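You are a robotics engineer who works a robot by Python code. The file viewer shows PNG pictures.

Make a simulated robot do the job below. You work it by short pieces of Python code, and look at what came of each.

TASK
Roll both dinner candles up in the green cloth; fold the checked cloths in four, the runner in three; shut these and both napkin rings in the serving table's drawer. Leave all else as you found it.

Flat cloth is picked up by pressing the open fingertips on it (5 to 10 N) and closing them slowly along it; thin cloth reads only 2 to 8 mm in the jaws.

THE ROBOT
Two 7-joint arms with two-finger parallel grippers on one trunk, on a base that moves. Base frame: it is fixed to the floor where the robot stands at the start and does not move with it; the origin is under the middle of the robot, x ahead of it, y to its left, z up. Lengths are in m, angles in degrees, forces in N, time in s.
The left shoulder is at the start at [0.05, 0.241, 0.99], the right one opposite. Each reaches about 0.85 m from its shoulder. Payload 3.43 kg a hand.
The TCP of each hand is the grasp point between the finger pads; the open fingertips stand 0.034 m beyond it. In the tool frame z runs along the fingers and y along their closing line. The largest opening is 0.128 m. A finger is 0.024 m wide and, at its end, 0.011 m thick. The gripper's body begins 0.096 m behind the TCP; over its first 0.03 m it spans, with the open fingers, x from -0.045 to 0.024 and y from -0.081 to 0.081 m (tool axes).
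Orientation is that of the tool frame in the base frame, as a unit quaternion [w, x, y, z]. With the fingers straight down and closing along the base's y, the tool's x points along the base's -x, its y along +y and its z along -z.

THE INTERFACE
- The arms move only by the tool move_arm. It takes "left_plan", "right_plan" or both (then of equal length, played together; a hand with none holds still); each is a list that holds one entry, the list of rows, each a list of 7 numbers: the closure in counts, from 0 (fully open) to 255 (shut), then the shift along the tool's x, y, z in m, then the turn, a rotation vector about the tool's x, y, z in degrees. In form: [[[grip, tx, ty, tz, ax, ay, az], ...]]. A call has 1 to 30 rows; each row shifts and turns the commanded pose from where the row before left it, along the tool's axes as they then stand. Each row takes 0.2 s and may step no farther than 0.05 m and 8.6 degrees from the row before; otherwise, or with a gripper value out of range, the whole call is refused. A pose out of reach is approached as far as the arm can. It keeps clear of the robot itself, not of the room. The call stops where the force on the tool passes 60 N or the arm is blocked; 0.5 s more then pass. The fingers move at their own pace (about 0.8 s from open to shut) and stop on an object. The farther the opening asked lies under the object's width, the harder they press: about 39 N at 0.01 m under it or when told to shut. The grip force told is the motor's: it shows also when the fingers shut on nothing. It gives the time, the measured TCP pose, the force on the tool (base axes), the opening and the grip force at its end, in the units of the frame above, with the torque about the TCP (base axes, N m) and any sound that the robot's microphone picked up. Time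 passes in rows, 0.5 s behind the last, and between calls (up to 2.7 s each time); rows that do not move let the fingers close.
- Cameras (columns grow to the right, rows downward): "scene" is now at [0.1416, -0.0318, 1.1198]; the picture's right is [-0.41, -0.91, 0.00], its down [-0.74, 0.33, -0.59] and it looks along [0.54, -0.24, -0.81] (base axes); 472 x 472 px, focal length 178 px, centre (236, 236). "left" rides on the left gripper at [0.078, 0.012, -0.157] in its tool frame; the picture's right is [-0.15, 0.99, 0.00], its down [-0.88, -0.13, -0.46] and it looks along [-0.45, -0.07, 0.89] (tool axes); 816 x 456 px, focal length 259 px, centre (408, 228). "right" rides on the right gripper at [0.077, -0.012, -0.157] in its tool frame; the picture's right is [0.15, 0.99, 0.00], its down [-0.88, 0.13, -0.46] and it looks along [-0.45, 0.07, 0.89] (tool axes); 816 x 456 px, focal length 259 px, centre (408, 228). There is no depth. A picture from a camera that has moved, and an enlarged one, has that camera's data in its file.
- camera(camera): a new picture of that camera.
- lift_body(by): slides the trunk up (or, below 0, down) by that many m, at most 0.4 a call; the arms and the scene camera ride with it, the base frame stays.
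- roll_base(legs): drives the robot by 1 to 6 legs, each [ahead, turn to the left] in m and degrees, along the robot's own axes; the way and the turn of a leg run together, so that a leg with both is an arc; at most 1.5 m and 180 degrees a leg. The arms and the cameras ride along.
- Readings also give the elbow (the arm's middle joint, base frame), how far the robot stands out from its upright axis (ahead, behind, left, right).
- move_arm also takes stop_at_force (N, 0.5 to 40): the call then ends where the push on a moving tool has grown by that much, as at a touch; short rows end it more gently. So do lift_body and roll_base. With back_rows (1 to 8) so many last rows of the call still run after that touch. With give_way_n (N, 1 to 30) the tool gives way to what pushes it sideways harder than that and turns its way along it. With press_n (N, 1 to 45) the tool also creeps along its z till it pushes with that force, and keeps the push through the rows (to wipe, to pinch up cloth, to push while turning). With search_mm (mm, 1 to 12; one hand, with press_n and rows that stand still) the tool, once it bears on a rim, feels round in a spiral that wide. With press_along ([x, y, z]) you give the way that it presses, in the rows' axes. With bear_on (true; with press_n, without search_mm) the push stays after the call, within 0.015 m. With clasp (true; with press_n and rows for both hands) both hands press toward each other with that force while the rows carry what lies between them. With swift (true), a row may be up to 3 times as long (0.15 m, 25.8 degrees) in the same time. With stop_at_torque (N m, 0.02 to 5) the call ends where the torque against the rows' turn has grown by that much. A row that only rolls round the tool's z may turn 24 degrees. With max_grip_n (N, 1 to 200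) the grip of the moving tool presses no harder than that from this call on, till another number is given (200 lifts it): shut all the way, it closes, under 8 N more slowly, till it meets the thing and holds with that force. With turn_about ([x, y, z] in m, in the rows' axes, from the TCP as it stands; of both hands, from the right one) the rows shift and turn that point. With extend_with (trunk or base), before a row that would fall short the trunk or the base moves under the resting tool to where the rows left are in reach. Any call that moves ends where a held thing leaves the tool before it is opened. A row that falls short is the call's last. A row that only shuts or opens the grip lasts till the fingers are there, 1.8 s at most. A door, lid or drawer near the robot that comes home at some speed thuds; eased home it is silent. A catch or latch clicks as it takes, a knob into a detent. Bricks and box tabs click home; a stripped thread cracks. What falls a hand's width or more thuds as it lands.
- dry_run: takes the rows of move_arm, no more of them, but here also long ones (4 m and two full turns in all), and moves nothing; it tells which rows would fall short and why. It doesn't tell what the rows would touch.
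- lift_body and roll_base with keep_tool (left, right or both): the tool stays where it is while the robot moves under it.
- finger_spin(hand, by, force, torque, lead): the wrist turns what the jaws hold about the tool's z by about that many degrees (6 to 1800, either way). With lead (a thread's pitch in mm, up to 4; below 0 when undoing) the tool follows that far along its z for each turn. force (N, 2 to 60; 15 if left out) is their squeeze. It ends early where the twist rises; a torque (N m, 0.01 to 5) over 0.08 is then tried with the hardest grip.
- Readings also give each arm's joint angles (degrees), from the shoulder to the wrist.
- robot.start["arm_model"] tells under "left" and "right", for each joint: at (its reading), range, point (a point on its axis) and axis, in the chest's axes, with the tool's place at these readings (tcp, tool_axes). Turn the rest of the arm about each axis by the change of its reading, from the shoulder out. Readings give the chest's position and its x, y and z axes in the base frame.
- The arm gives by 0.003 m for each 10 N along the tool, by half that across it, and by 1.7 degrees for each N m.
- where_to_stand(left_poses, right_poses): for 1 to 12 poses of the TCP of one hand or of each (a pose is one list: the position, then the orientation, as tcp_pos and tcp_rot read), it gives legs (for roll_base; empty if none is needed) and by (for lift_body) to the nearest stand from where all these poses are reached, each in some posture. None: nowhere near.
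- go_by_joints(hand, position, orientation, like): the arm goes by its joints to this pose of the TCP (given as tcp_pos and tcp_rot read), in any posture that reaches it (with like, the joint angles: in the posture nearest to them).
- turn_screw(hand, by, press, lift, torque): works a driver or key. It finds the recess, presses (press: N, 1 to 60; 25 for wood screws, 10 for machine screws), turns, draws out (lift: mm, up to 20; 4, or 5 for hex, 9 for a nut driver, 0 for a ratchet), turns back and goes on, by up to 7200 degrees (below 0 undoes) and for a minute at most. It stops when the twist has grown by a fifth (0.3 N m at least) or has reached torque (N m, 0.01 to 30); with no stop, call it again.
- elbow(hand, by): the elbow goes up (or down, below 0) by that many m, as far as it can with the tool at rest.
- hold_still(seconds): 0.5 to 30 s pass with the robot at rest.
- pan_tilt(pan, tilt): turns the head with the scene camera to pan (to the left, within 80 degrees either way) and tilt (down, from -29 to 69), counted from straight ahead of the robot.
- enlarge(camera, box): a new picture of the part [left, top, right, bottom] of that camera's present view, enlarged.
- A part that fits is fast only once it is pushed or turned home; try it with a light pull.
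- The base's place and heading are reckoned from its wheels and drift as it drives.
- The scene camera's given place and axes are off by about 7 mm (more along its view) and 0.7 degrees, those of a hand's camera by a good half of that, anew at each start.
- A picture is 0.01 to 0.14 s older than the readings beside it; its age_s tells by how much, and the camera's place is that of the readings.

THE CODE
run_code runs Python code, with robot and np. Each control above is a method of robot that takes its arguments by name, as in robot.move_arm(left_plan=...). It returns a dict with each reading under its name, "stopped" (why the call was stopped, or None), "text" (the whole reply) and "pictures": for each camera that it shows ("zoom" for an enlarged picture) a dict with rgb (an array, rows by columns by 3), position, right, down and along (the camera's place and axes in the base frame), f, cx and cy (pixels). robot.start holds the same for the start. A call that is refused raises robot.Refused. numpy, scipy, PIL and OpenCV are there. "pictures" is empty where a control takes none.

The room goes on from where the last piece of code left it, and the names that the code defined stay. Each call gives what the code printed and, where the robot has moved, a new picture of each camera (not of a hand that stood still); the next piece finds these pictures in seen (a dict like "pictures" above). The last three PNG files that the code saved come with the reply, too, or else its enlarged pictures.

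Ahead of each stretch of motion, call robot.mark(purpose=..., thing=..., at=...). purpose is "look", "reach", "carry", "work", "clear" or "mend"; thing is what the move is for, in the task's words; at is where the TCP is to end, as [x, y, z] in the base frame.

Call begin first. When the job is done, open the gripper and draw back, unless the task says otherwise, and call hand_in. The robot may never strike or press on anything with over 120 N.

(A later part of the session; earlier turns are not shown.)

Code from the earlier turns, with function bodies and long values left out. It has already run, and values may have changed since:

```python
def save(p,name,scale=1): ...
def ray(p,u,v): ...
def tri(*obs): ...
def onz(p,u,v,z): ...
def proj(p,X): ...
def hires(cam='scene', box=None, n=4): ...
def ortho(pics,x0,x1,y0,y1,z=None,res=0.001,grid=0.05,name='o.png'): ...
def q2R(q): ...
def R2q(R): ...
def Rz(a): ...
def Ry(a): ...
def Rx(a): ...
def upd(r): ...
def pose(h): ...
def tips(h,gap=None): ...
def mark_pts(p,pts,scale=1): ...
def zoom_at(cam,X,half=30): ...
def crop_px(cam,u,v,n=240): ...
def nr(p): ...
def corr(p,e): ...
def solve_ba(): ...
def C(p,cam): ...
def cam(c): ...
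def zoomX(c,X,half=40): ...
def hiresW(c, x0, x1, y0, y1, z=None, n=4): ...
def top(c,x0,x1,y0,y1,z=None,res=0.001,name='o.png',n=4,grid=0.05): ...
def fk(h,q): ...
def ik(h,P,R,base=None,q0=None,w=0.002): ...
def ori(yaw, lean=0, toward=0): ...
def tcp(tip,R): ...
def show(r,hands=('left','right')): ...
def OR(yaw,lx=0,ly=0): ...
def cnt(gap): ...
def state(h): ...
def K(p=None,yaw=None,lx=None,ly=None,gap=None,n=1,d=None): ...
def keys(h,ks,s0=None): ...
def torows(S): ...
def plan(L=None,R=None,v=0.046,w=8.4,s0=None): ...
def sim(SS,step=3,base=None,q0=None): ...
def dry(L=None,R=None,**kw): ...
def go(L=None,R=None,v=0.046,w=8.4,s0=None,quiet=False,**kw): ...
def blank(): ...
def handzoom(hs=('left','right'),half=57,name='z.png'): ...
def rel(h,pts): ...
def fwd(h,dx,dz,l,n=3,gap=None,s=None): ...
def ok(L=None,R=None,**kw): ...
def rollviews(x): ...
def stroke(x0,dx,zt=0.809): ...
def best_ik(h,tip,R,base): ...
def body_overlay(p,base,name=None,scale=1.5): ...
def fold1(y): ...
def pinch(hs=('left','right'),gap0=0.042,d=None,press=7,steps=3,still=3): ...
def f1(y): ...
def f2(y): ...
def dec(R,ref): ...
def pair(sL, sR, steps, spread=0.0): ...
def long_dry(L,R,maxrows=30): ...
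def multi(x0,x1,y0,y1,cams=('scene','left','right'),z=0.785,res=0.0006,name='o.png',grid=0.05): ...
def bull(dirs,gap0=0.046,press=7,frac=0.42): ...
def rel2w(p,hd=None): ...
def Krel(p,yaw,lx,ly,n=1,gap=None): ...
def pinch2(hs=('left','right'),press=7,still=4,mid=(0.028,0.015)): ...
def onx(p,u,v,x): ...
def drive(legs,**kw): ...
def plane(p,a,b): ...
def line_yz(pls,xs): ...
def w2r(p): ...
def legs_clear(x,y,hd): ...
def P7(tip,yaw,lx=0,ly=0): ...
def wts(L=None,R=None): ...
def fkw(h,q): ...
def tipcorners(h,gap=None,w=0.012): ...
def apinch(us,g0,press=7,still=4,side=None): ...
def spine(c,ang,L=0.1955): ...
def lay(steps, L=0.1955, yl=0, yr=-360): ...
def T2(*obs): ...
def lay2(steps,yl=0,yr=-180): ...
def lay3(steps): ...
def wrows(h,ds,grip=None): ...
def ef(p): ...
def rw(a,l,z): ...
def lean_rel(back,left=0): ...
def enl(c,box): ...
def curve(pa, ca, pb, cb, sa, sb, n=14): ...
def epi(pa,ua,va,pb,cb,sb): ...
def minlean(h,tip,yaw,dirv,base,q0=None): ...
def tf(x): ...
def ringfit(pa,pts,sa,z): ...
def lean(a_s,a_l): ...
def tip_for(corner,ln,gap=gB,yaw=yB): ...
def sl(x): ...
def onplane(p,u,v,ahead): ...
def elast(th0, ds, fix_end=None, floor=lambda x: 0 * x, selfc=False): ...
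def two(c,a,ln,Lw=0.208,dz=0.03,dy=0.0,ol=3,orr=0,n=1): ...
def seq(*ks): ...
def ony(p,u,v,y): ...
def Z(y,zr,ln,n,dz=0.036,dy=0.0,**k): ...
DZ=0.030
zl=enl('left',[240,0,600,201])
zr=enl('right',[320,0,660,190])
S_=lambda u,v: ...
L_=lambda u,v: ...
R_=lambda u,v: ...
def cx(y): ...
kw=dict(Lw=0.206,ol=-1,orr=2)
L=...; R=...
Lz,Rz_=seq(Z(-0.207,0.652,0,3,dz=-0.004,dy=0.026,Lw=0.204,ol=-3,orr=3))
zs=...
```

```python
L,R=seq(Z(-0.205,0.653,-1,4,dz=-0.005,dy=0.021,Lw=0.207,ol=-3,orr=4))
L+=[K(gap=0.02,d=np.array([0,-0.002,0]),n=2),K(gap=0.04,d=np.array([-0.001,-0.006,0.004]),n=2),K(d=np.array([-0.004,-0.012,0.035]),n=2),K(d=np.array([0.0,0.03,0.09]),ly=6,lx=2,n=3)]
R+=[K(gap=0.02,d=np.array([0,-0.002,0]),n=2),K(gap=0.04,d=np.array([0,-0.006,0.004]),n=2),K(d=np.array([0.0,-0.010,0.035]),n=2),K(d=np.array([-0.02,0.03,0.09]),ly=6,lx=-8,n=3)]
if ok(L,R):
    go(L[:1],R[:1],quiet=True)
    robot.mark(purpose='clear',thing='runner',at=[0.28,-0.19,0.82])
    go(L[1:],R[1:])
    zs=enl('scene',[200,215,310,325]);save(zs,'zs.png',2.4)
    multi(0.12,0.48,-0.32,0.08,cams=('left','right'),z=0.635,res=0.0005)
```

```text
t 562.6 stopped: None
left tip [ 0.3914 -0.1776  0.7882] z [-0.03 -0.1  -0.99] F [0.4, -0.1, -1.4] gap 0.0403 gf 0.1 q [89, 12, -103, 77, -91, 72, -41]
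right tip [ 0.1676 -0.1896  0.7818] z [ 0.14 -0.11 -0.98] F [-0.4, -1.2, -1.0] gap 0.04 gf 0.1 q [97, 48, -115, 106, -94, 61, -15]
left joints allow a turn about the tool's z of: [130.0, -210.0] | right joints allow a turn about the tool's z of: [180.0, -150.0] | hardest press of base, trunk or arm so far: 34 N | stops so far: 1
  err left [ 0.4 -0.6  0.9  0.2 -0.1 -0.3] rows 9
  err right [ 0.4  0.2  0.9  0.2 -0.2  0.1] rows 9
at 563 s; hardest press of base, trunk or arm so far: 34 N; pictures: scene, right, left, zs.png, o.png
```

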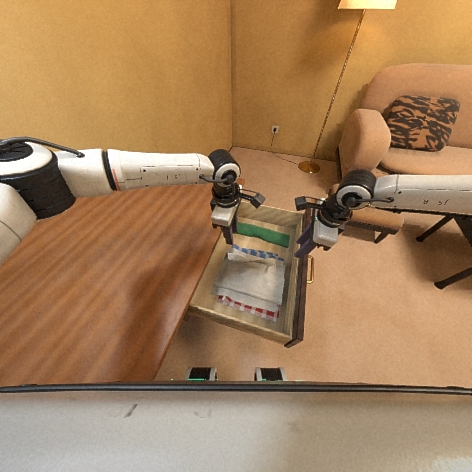

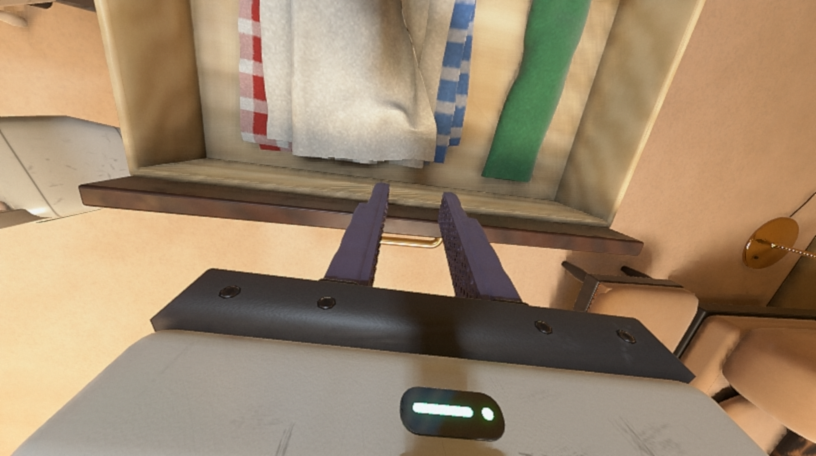

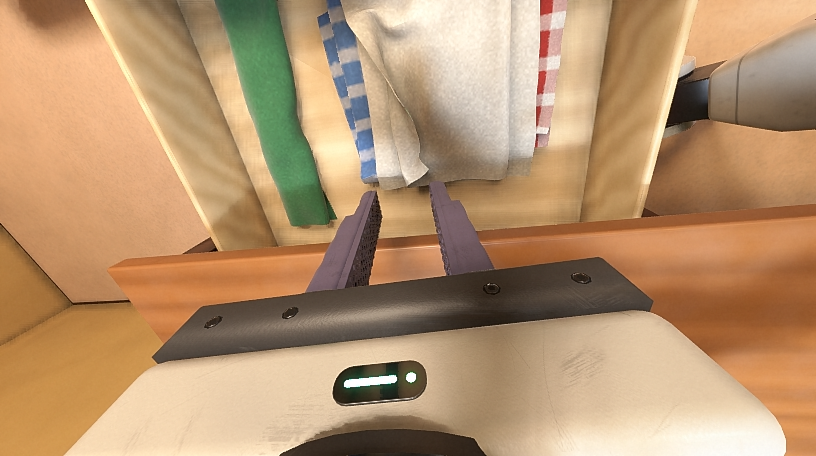

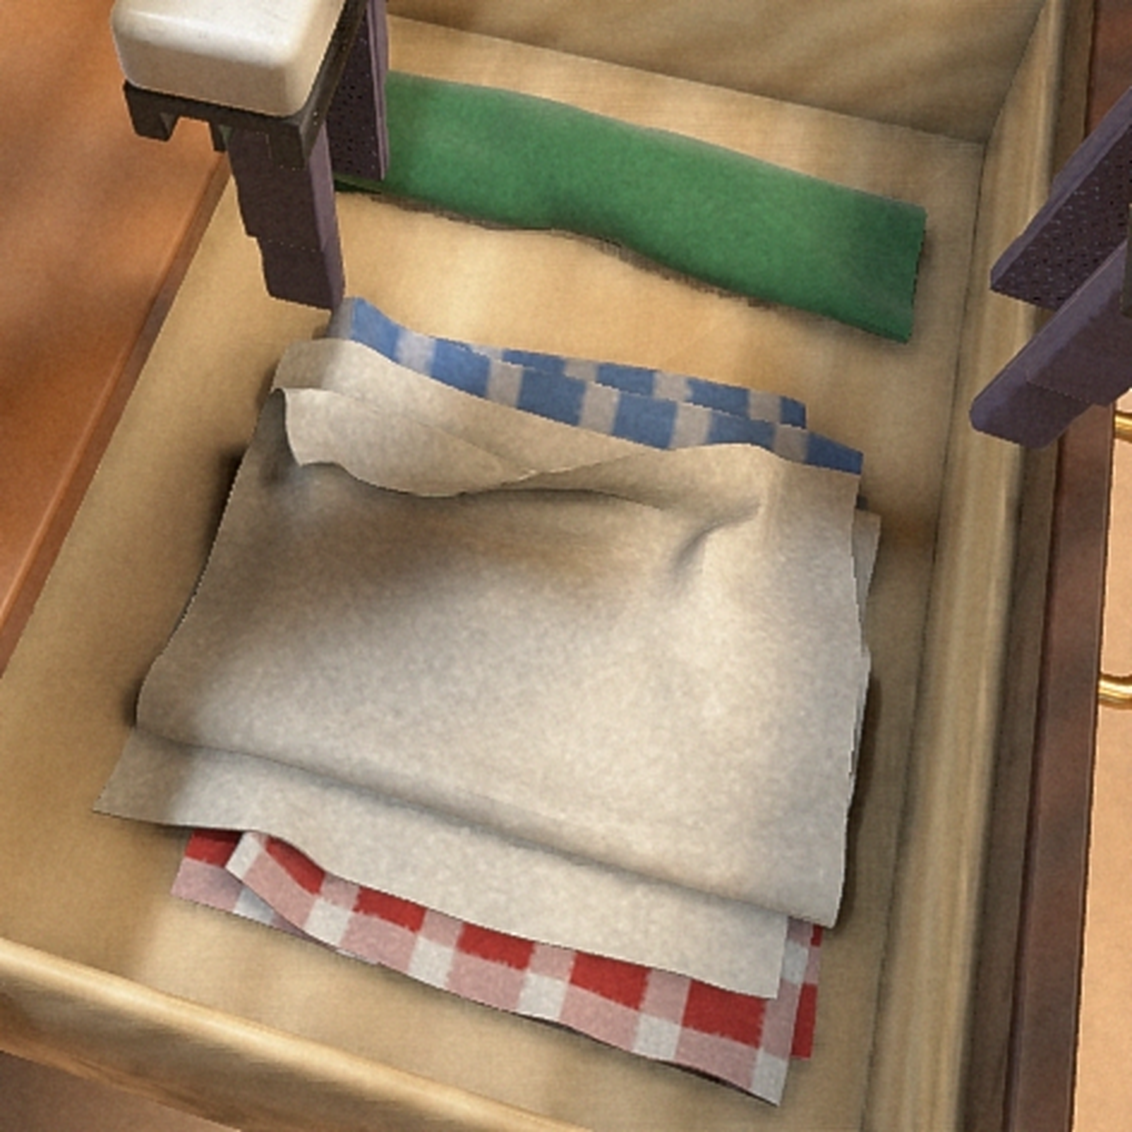

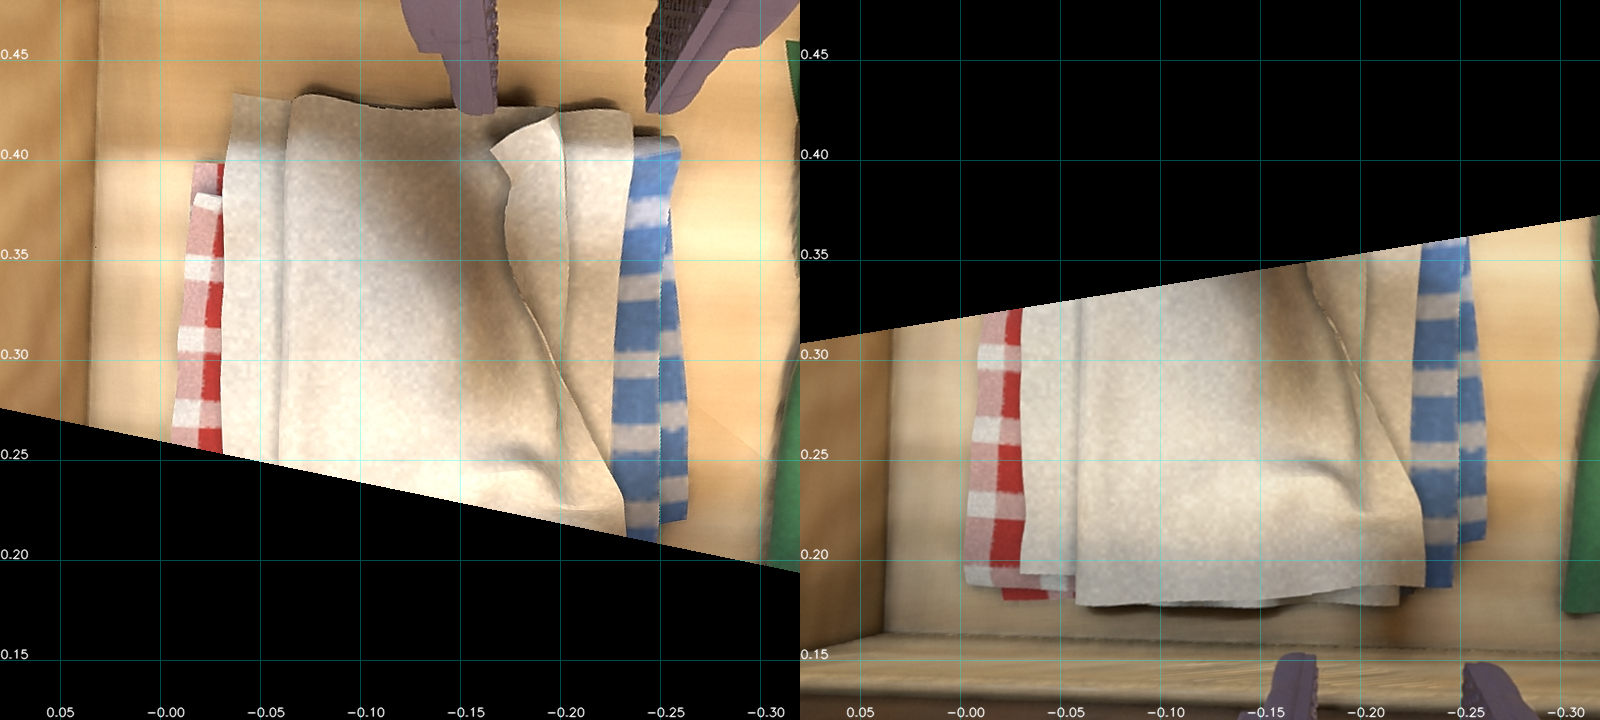

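```python
zl=enl('left',[330,60,570,194]);save(zl,'zl.png',1.8)
zr=enl('right',[220,20,500,176]);save(zr,'zr.png',1.8)
z2=enl('scene',[218,238,268,288]);save(z2,'z2.png',2.4)
print(np.round(zl['position'],3),np.round(zr['position'],3))
```

```text
[ 0.325 -0.143  0.981] [ 0.214 -0.155  0.975]
at 563 s; hardest press of base, trunk or arm so far: 34 N; pictures: zl.png, zr.png, z2.png
```

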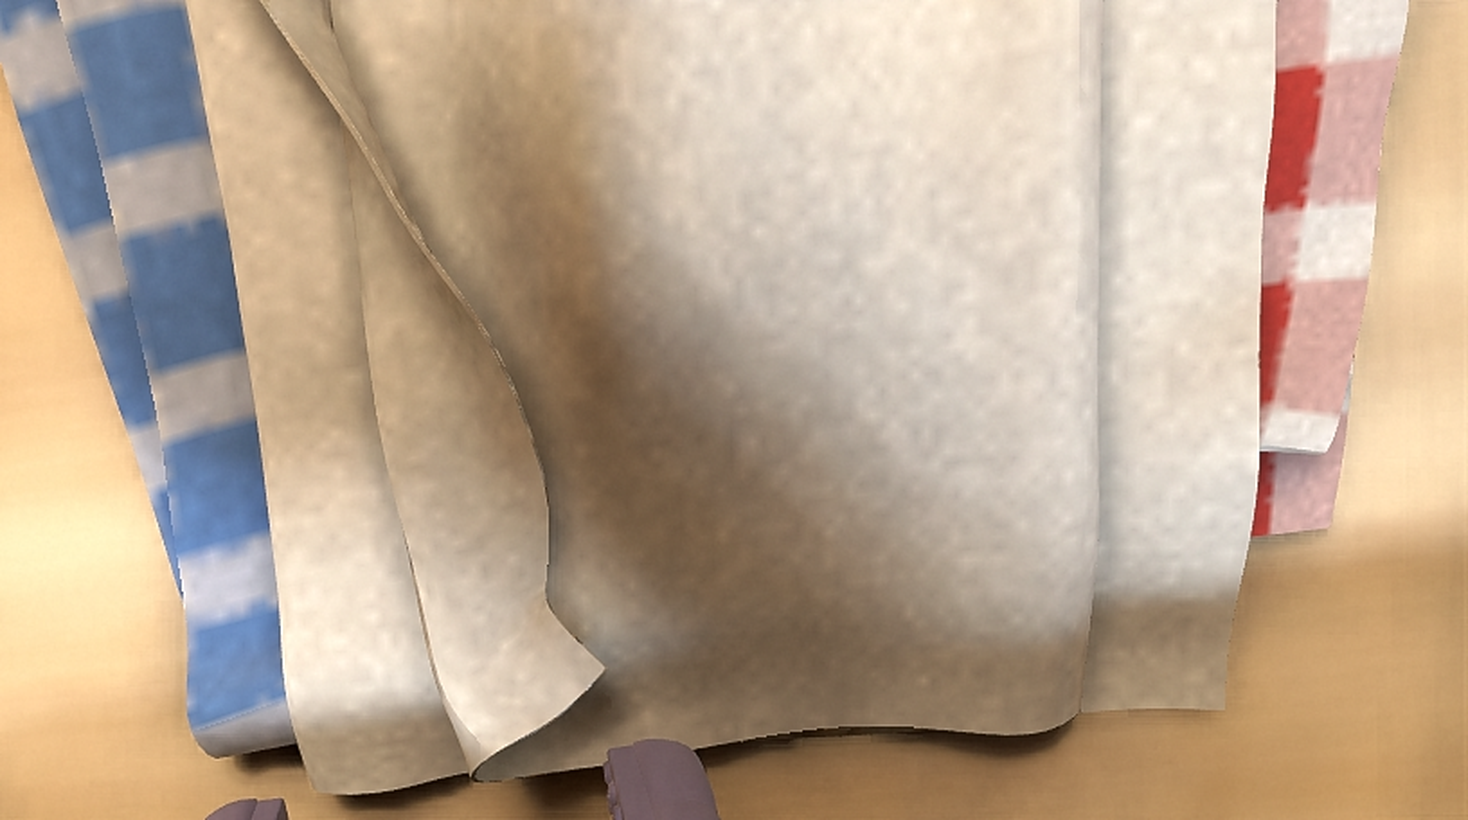

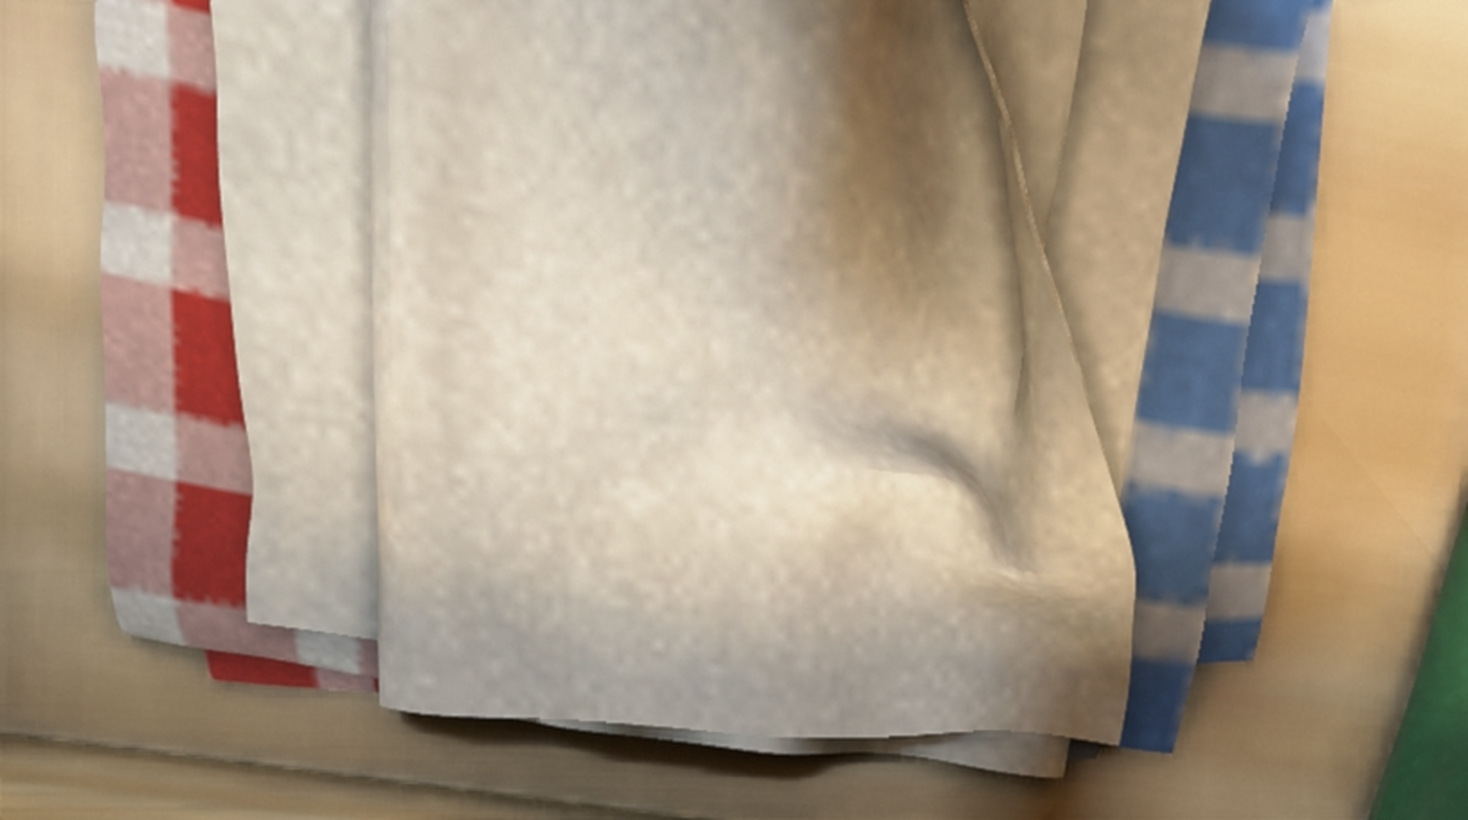

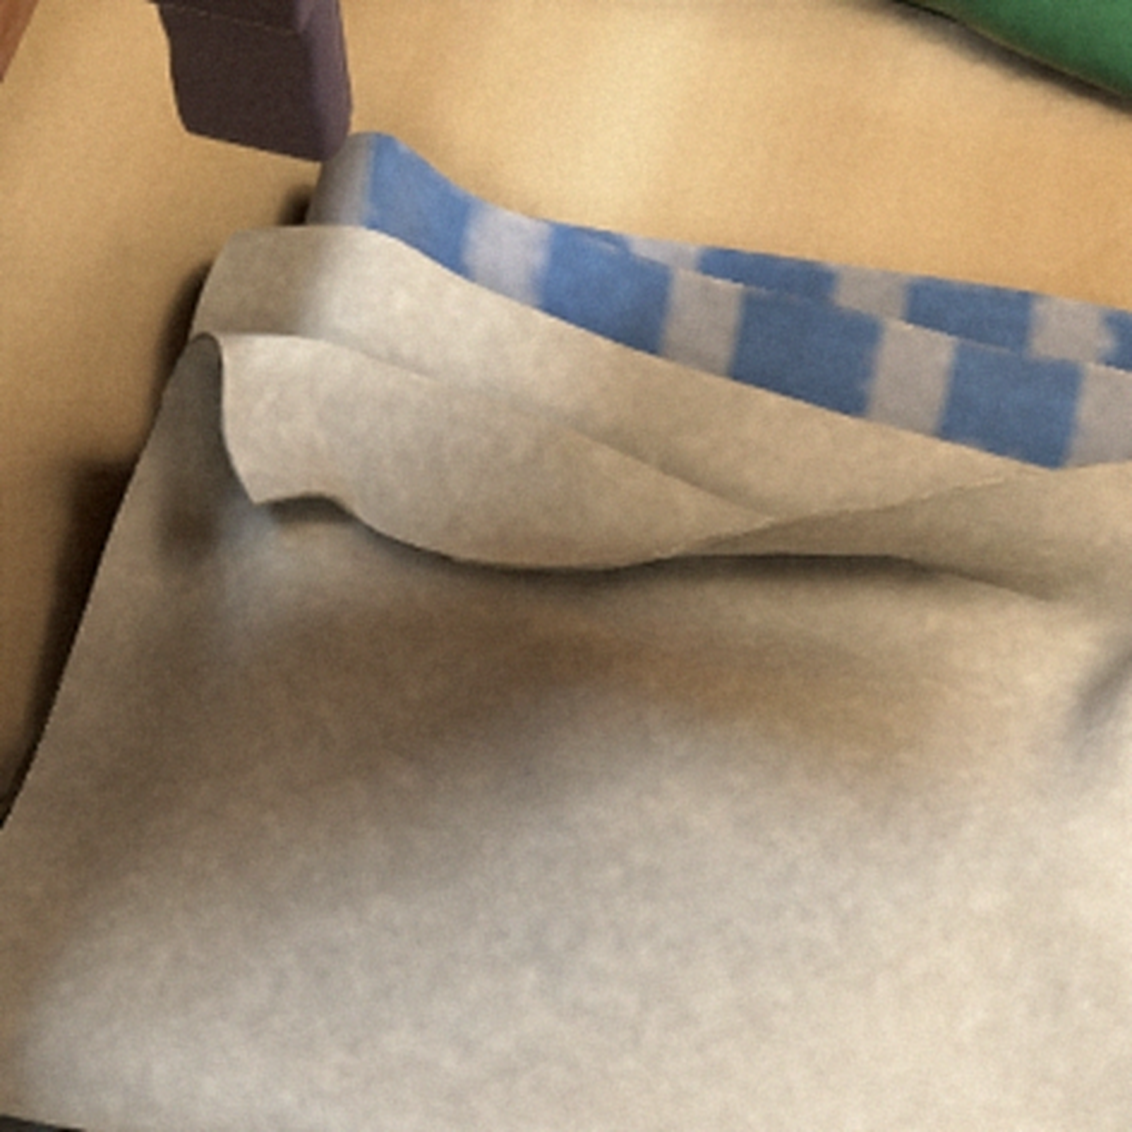

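```python
Z2=lambda u,v:(z2,u/2.4,v/2.4)
print('corner',T2(Z2(254,503),L_(605,668)),'crease end',T2(Z2(205,334),L_(472,776)))
edge=[(605,668),(552,605),(549,560),(545,480),(520,395),(480,320),(420,240),(370,160),(310,75),(262,0)]
for u,v in((320,494),(400,540),(500,567),(600,568),(700,543),(800,520),(900,497)):
    b=epi(z2,u/2.4,v/2.4,zl,edge,1.8);print('edge',b[1],b[2],round(b[0],4))
cr=[(472,776),(440,690),(410,570),(385,450),(365,320),(352,180)]
for u,v in((300,337),(420,373),(560,420),(680,480)):
    b=epi(z2,u/2.4,v/2.4,zl,cr,1.8);print('crease',b[1],b[2],round(b[0],4))
print('fold2 R',T2(S_(833,927),R_(381,706)),'fold2 L',T2(S_(140,735),L_(1081,712)))
f2=[(1081,712),(1093,600),(1100,480),(1097,350),(1100,200),(1100,0)]
for u,v in((220,752),(300,775),(400,803),(500,832)):
    b=epi(zs,u/2.4,v/2.4,zl,f2,1.8);print('f2',b[1],b[2],round(b[0],4))
print('end',T2(S_(777,997),R_(247,622)),T2(S_(94,810),L_(1225,710)),'top corner',T2(S_(861,476),R_(1119,746)),'f1R',T2(S_(880,516),R_(1062,778)))
en=[(1225,710),(1240,600),(1257,480),(1260,350),(1268,200),(1277,0)]
for u,v in((190,828),(270,838),(350,880),(450,915)):
    b=epi(zs,u/2.4,v/2.4,zl,en,1.8);print('end',b[1],b[2],round(b[0],4))
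```

```text
corner ([0.4, -0.1638, 0.6531], 0.0008) crease end ([0.4186, -0.1952, 0.653], 0.001)
edge [ 0.39   -0.1734  0.6443] [554. 614.] 0.0002
edge [ 0.3753 -0.1729  0.6357] [548. 536.] 0.0
edge [ 0.3568 -0.1721  0.6361] [538. 444.] 0.0002
edge [ 0.3396 -0.1765  0.6362] [503. 358.] 0.0001
edge [ 0.3233 -0.1843  0.6395] [448. 277.] 0.0002
edge [ 0.3072 -0.1922  0.6416] [392. 195.] 0.0001
edge [ 0.2909 -0.2002  0.6438] [331. 105.] 0.0001
crease [ 0.401  -0.1986  0.6533] [441. 694.] 0.0
crease [ 0.3793 -0.2014  0.646 ] [413. 585.] 0.0002
crease [ 0.3536 -0.2034  0.6378] [386. 455.] 0.0002
crease [ 0.3308 -0.205   0.6243] [367. 334.] 0.0001
fold2 R ([0.1775, -0.0544, 0.6231], 0.0006) fold2 L ([0.4339, -0.0607, 0.6133], 0.0022)
f2 [ 0.3996 -0.0589  0.6212] [1097.  553.] 0.0001
f2 [ 0.3692 -0.0584  0.6211] [1098.  403.] 0.0001
f2 [ 0.3319 -0.0578  0.6215] [1100.  200.] 0.0001
f2 [ 0.2967 -0.0573  0.6198] [1100.   -0.] 0.0031
end ([0.1934, -0.0259, 0.6247], 0.0005) ([0.4393, -0.0296, 0.613], 0.0011) top corner ([0.1865, -0.2346, 0.6237], 0.0005) f1R ([0.1765, -0.222, 0.6178], 0.0005)
end [ 0.4007 -0.0288  0.6238] [1250.  538.] 0.0
end [ 0.3714 -0.0304  0.6312] [1259.  393.] 0.0001
end [ 0.3416 -0.0268  0.6215] [1267.  224.] 0.0001
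end [ 0.3055 -0.0253  0.6185] [1277.   10.] 0.0002
at 563 s; hardest press of base, trunk or arm so far: 34 N; pictures: none, as the robot has not moved
```

```python
def nearf(edge,ly,lx=-8,gap=0.04,yaw=-1.7,n=2):
    Rm=OR(yaw,lx,ly);ay=Rm[:,1]*np.sign(Rm[1,1])
    return K(np.array(edge)-gap/2*ay,yaw=yaw,lx=lx,ly=ly,n=n)
L=[nearf((0.399,-0.138,0.685),20,n=4),nearf((0.399,-0.148,0.644),22,n=3),nearf((0.399,-0.168,0.6445),22,n=3),nearf((0.399,-0.181,0.652),21,n=2),nearf((0.399,-0.20,0.659),17,n=2),
   nearf((0.398,-0.222,0.655),12,n=3),nearf((0.397,-0.243,0.650),10,n=2),nearf((0.39,-0.25,0.675),10,n=2),nearf((0.375,-0.19,0.76),10,n=4)]
if ok(L):
    robot.mark(purpose='work',thing="runner's folded-back hem",at=[0.392,-0.255,0.687])
    go(L)
    zs=enl('scene',[200,215,310,325]);save(zs,'zs.png',2.4)
    multi(0.12,0.48,-0.32,0.08,cams=('left','right'),z=0.63,res=0.0005)
```

```text
DRY [4 3 3 2 2 3 2 2 4] left hand would fall short: row 20 (row 20: the arm would meet the robot's body; short by 0.004 m and 0.0 degrees; another posture of the arm reaches the last pose; with extend_with the robot looks for a place from which the rows are in reach)
at 563 s; hardest press of base, trunk or arm so far: 34 N; pictures: scene
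```

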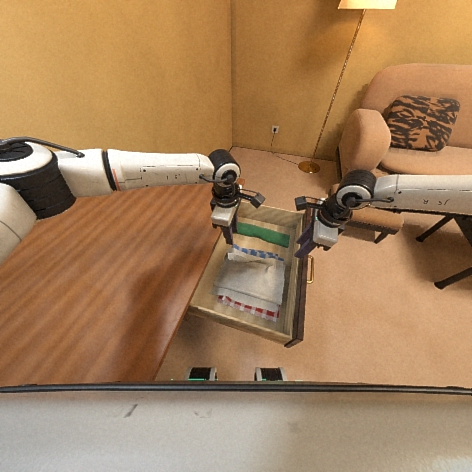

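```python
L=L[:5]+[nearf((0.398,-0.222,0.655),14,lx=-7,n=3),nearf((0.397,-0.243,0.650),13,lx=-7,n=2),nearf((0.396,-0.245,0.68),13,lx=-3,n=2),nearf((0.40,-0.17,0.79),10,lx=3,n=4)]
if ok(L):
    robot.mark(purpose='work',thing="runner's folded-back hem",at=[0.392,-0.255,0.687])
    go(L)
    zs=enl('scene',[200,215,310,325]);save(zs,'zs.png',2.4)
    multi(0.12,0.48,-0.32,0.08,cams=('left','right'),z=0.63,res=0.0005)
```

```text
t 568.2 stopped: None
left tip [ 0.3992 -0.1897  0.7927] z [-0.05 -0.17 -0.98] F [0.6, -0.1, 0.2] gap 0.0403 gf 0.0 q [91, 15, -104, 80, -93, 68, -40]
left joints allow a turn about the tool's z of: [130.0, -210.0] | hardest press of base, trunk or arm so far: 34 N | stops so far: 1
  err left [-0.3 -0.  -0.8 -0.1  0.1  0. ] rows 25
at 568 s; hardest press of base, trunk or arm so far: 34 N; pictures: scene, left, zs.png, o.png
```

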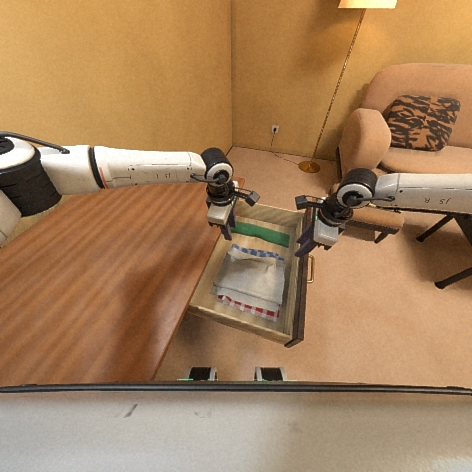

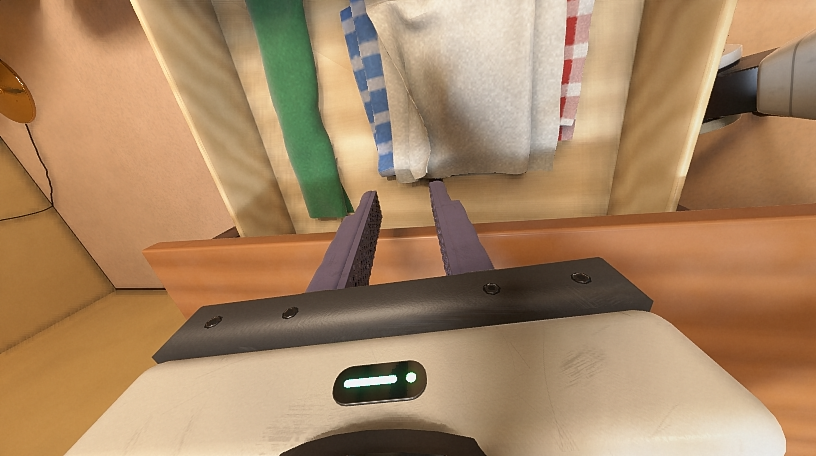

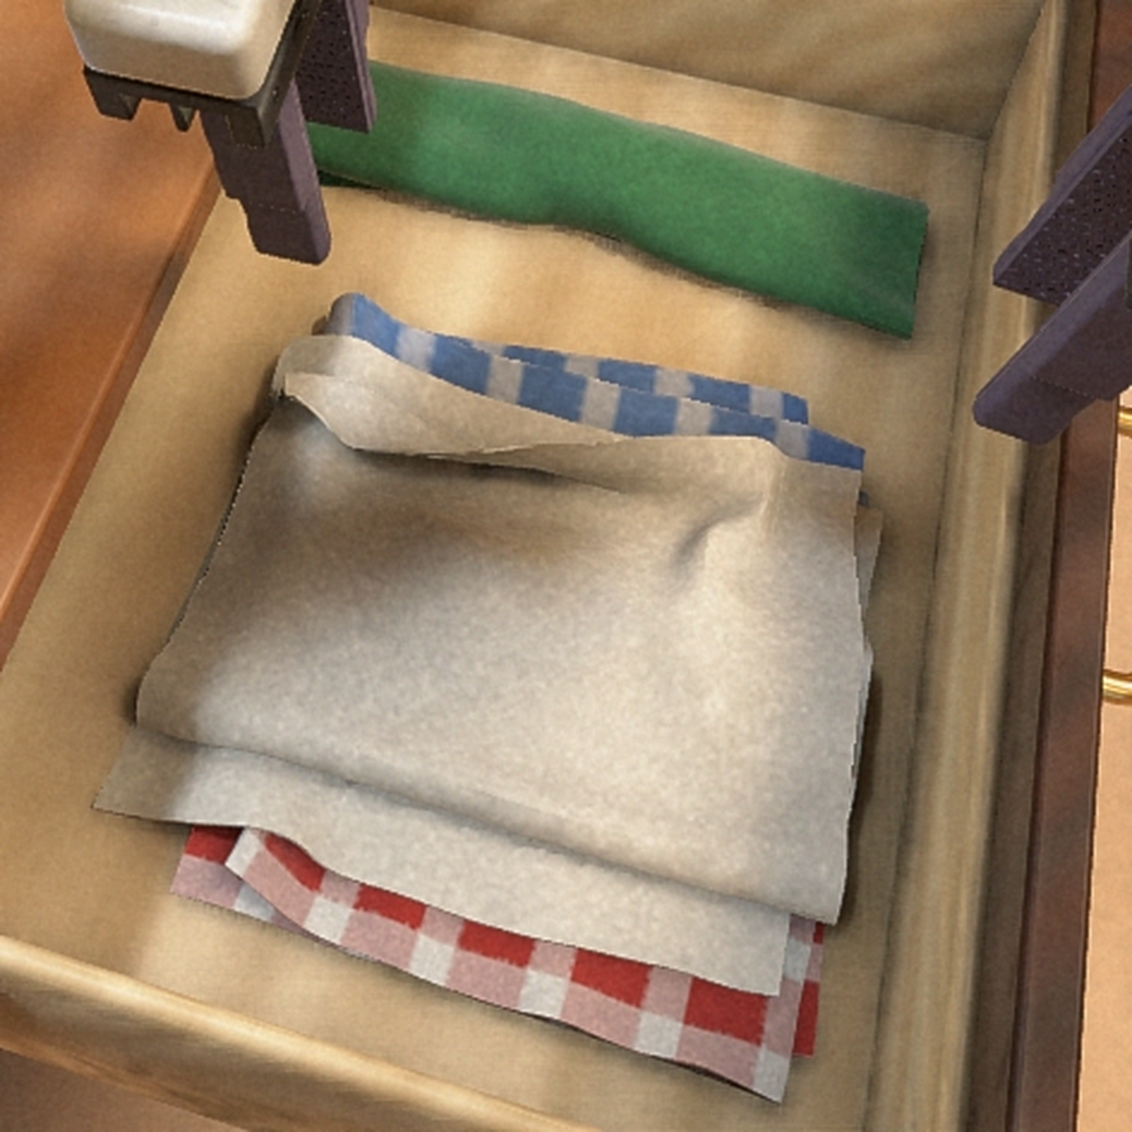

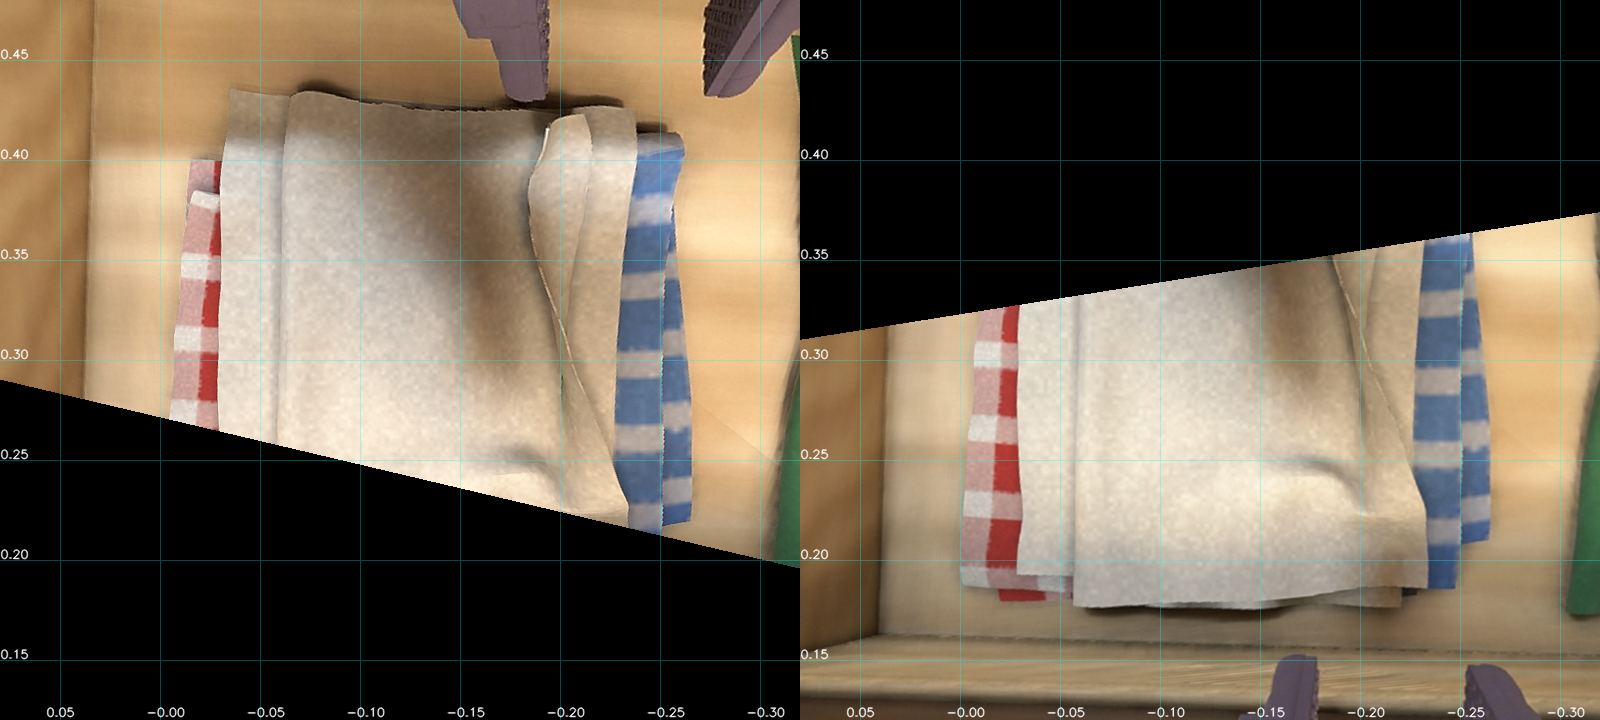

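```python
zl=enl('left',[330,60,570,194]);save(zl,'zl.png',1.8)
z2=enl('scene',[218,238,268,288]);save(z2,'z2.png',2.4)
print(np.round(zl['position'],3))
```

```text
[ 0.337 -0.14   0.984]
at 568 s; hardest press of base, trunk or arm so far: 34 N; pictures: zl.png, z2.png
```

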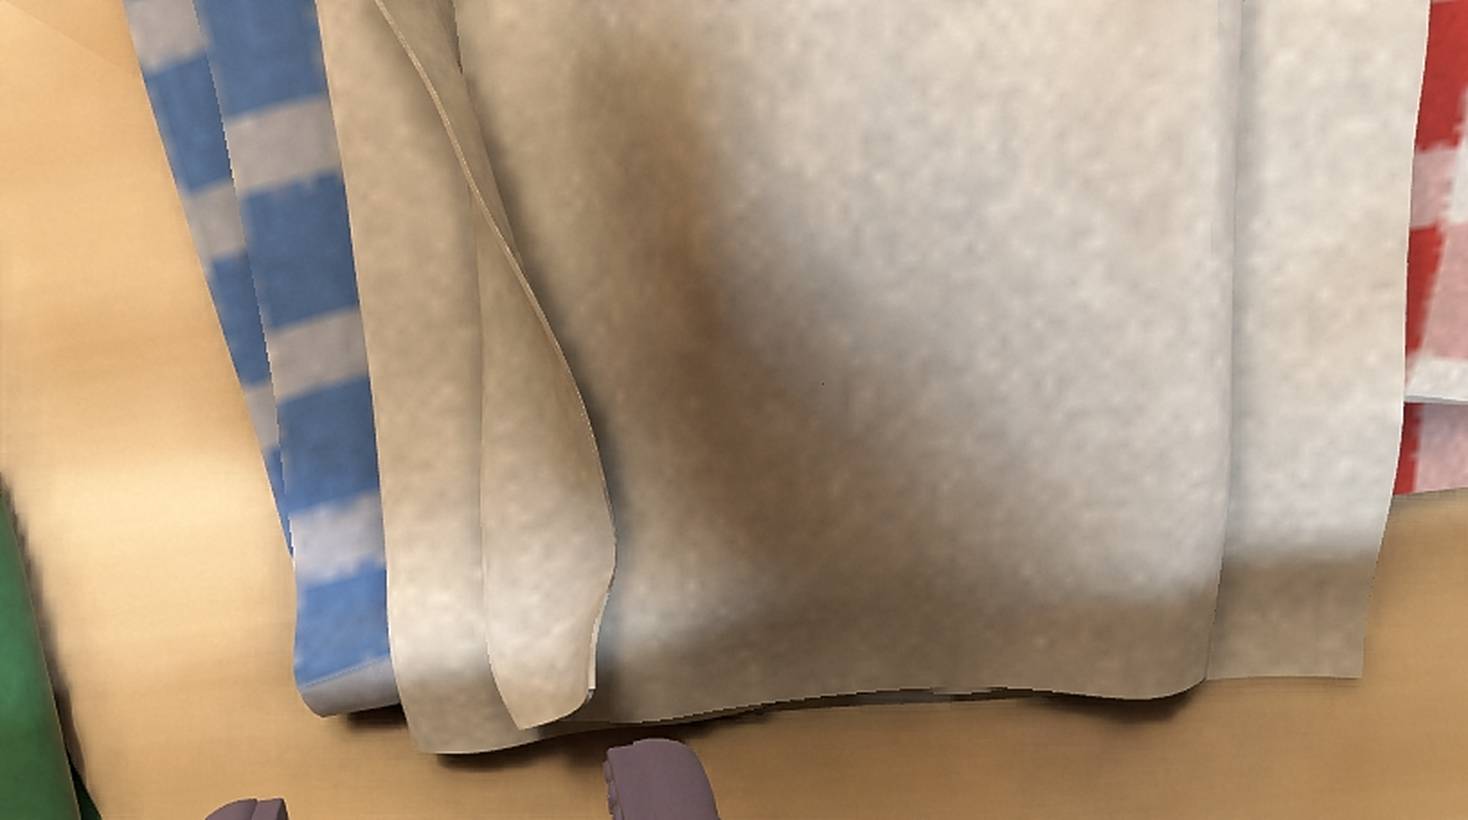

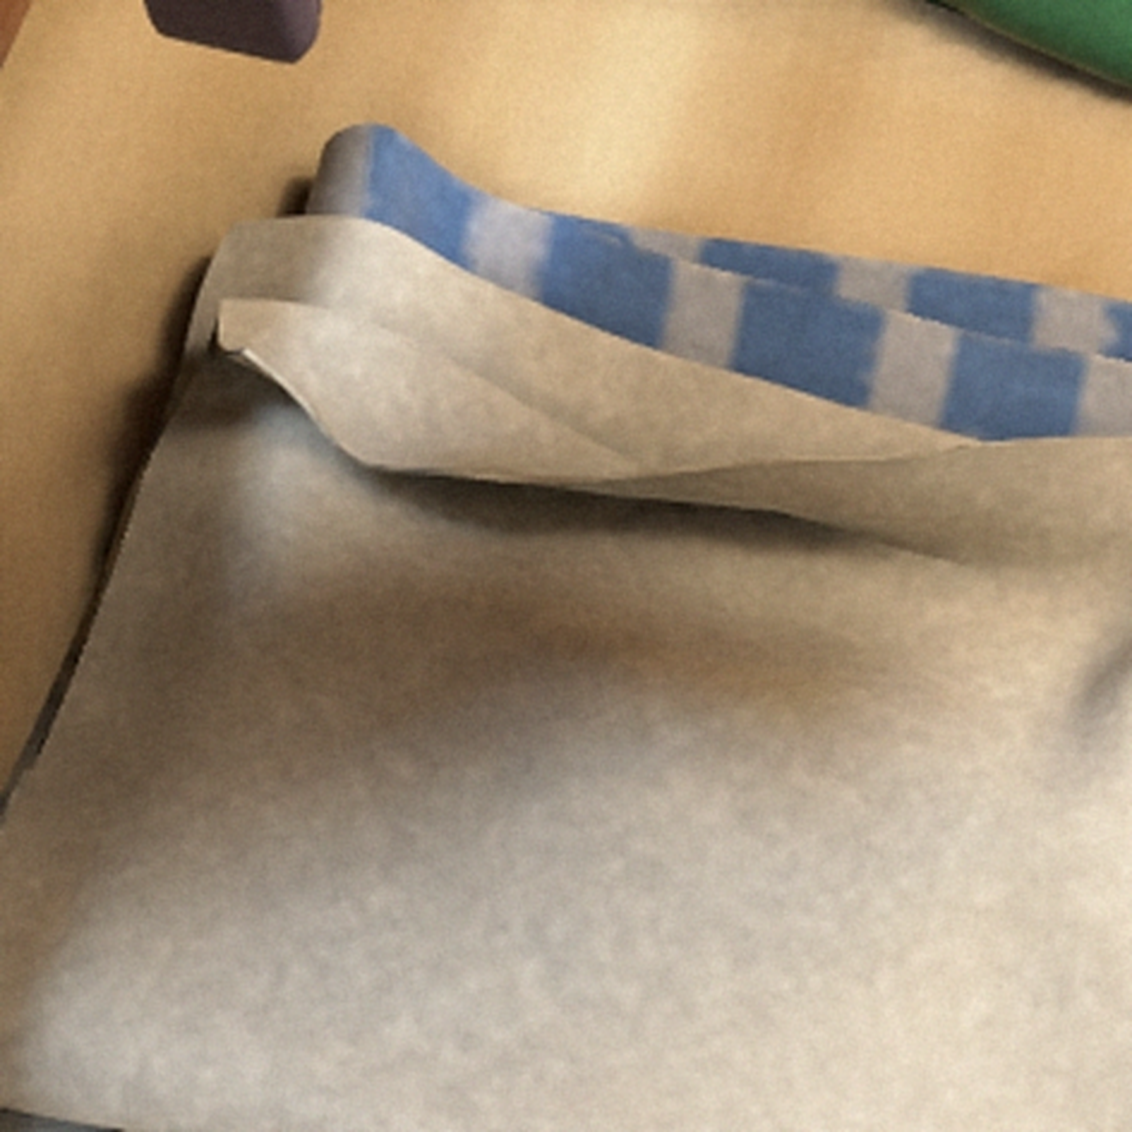

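```python
print('corner',T2(Z2(240,351),L_(593,686)),'crease end',T2(Z2(221,299),L_(522,729)))
edge=[(593,686),(597,630),(613,580),(615,535),(603,465),(575,380),(530,290),(480,200),(435,95),(375,0)]
for u,v in((300,402),(365,462),(450,477),(540,483),(640,474),(740,463),(850,459),(950,447)):
    b=epi(z2,u/2.4,v/2.4,zl,edge,1.8);print('edge',b[1],b[2],round(b[0],4))
cr=[(522,729),(495,670),(485,590),(482,480),(482,350),(477,240)]
for u,v in((320,304),(400,335),(500,388),(600,445)):
    b=epi(z2,u/2.4,v/2.4,zl,cr,1.8);print('crease',b[1],b[2],round(b[0],4))
f1=[(420,752),(395,670),(386,560),(380,440),(362,320),(340,150),(316,0)]
for u,v in((232,223),(370,222),(480,277),(600,328),(750,375),(900,417)):
    b=epi(z2,u/2.4,v/2.4,zl,f1,1.8);print('f1',b[1],b[2],round(b[0],4))
zr=enl('right',[330,0,500,95]);save(zr,'zr.png',1.8)
```

```text
corner ([0.4096, -0.1894, 0.6557], 0.0002) crease end ([0.42, -0.209, 0.64], 0.0006)
edge [ 0.3979 -0.1873  0.6469] [599. 619.] 0.0001
edge [ 0.3848 -0.183   0.639 ] [615. 547.] 0.0002
edge [ 0.3688 -0.1827  0.6413] [604. 468.] 0.0002
edge [ 0.353  -0.1854  0.6418] [579. 390.] 0.0001
edge [ 0.3362 -0.1908  0.6437] [538. 305.] 0.0002
edge [ 0.3197 -0.1974  0.644 ] [490. 220.] 0.0
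edge [ 0.301  -0.2027  0.6451] [445. 117.] 0.0002
edge [ 0.2844 -0.2096  0.6453] [393.  24.] 0.0002
crease [ 0.4015 -0.2129  0.6395] [491. 646.] 0.0001
crease [ 0.386  -0.2121  0.6366] [484. 571.] 0.0001
crease [ 0.3666 -0.2104  0.6293] [482. 474.] 0.0001
crease [ 0.3467 -0.2082  0.6214] [482. 371.] 0.0001
f1 [ 0.4269 -0.2392  0.619 ] [418. 747.] 0.0003
f1 [ 0.3987 -0.2362  0.6345] [392. 644.] 0.0003
f1 [ 0.3768 -0.2354  0.6257] [385. 537.] 0.0
f1 [ 0.3527 -0.2328  0.6218] [378. 420.] 0.0001
f1 [ 0.3236 -0.2325  0.6179] [356. 277.] 0.0002
f1 [ 0.2945 -0.2302  0.619 ] [336. 121.] 0.0002
at 568 s; hardest press of base, trunk or arm so far: 34 N; pictures: zr.png
```

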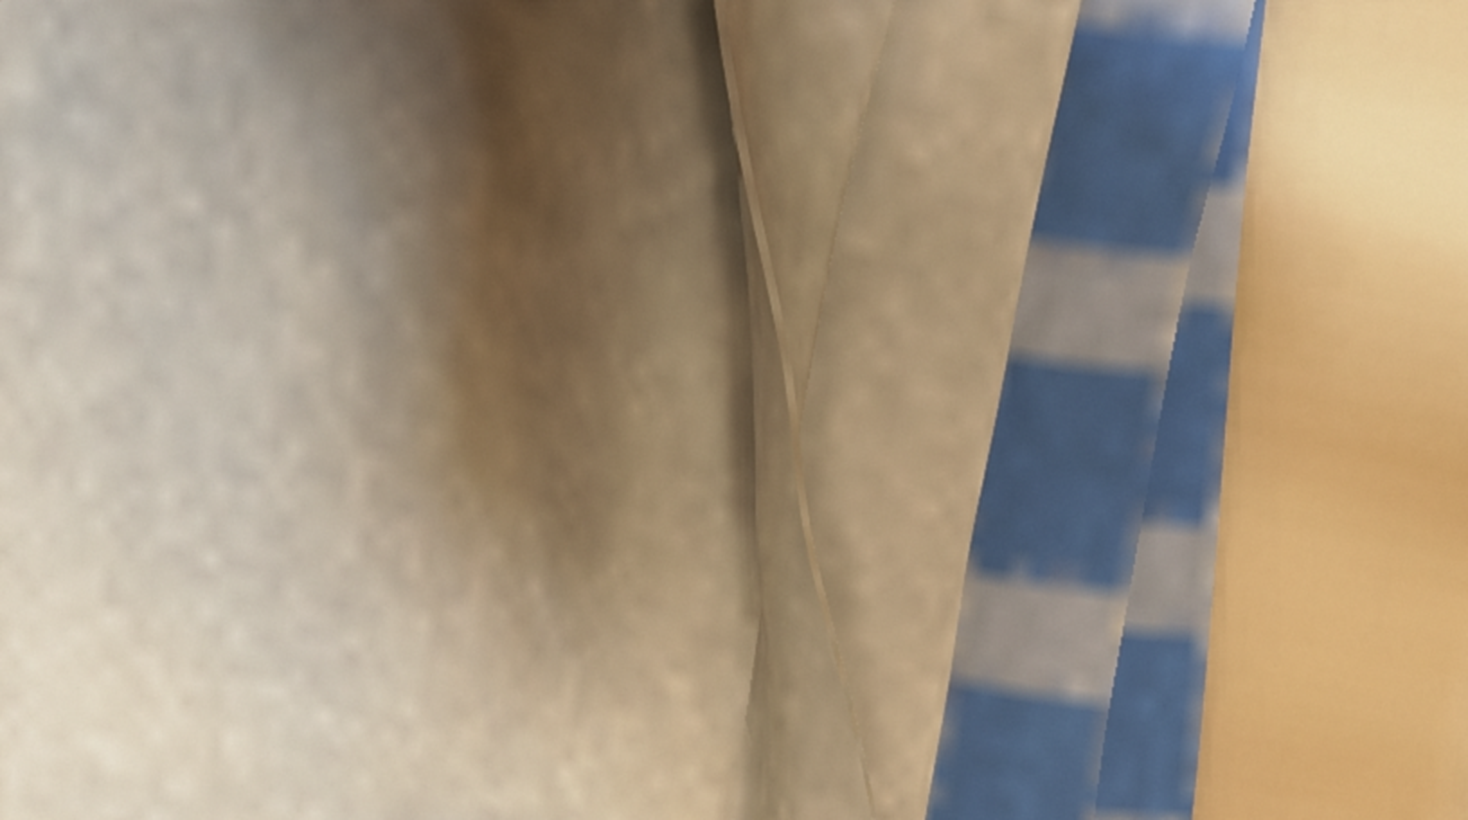

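```python
L=[K((0.34,-0.18,0.72),lx=1,ly=8,gap=0.014,n=3),K((0.293,-0.180,0.637),lx=0,ly=8,gap=0.002,n=4),K((0.296,-0.213,0.630),ly=9,n=4),K((0.35,-0.217,0.632),lx=-5,ly=10,n=6),K((0.385,-0.219,0.637),lx=-9,ly=11,n=4),K((0.408,-0.222,0.637),lx=-12,ly=12,n=3),K(n=2)]
R=[K((0.115,-0.15,0.84),lx=-16,ly=3,n=3),K((0.085,-0.11,0.87),lx=-22,ly=0,n=4)]+[K(n=1) for _ in range(5)]
if ok(L,R):
    robot.mark(purpose='work',thing="runner's folded-back hem",at=[0.40,-0.215,0.67])
    go(L,R)
    zs=enl('scene',[200,215,310,325]);save(zs,'zs.png',2.4)
    zl=zoomX('left',(0.39,-0.21,0.635),110);save(zl,'zl.png',1.4)
    zr=zoomX('right',(0.33,-0.2,0.635),70);save(zr,'zr.png',1.4)
```

```text
t 573.5 stopped: None
left tip [ 0.408 -0.222  0.637] z [ 0.21 -0.21 -0.96] F [-0.2, 0.4, -0.4] gap 0.0 gf 27.3 q [75, -6, -116, 49, -105, 62, -40]
right tip [ 0.085  -0.1096  0.8701] z [ 0.38 -0.   -0.93] F [-0.7, -0.9, -1.2] gap 0.04 gf 0.1 q [108, 81, -110, 123, -76, 68, -35]
left joints allow a turn about the tool's z of: [130.0, -220.0] | right joints allow a turn about the tool's z of: [200.0, -130.0] | hardest press of base, trunk or arm so far: 34 N | stops so far: 1
  err left [-0.   0.  -0.  -0.4 -0.1  0.1] rows 26
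  err right [ 0.   0.4  0.1 -0.4 -0.1  0. ] rows 26
at 574 s; hardest press of base, trunk or arm so far: 34 N; pictures: scene, right, left, zs.png, zl.png, zr.png
```

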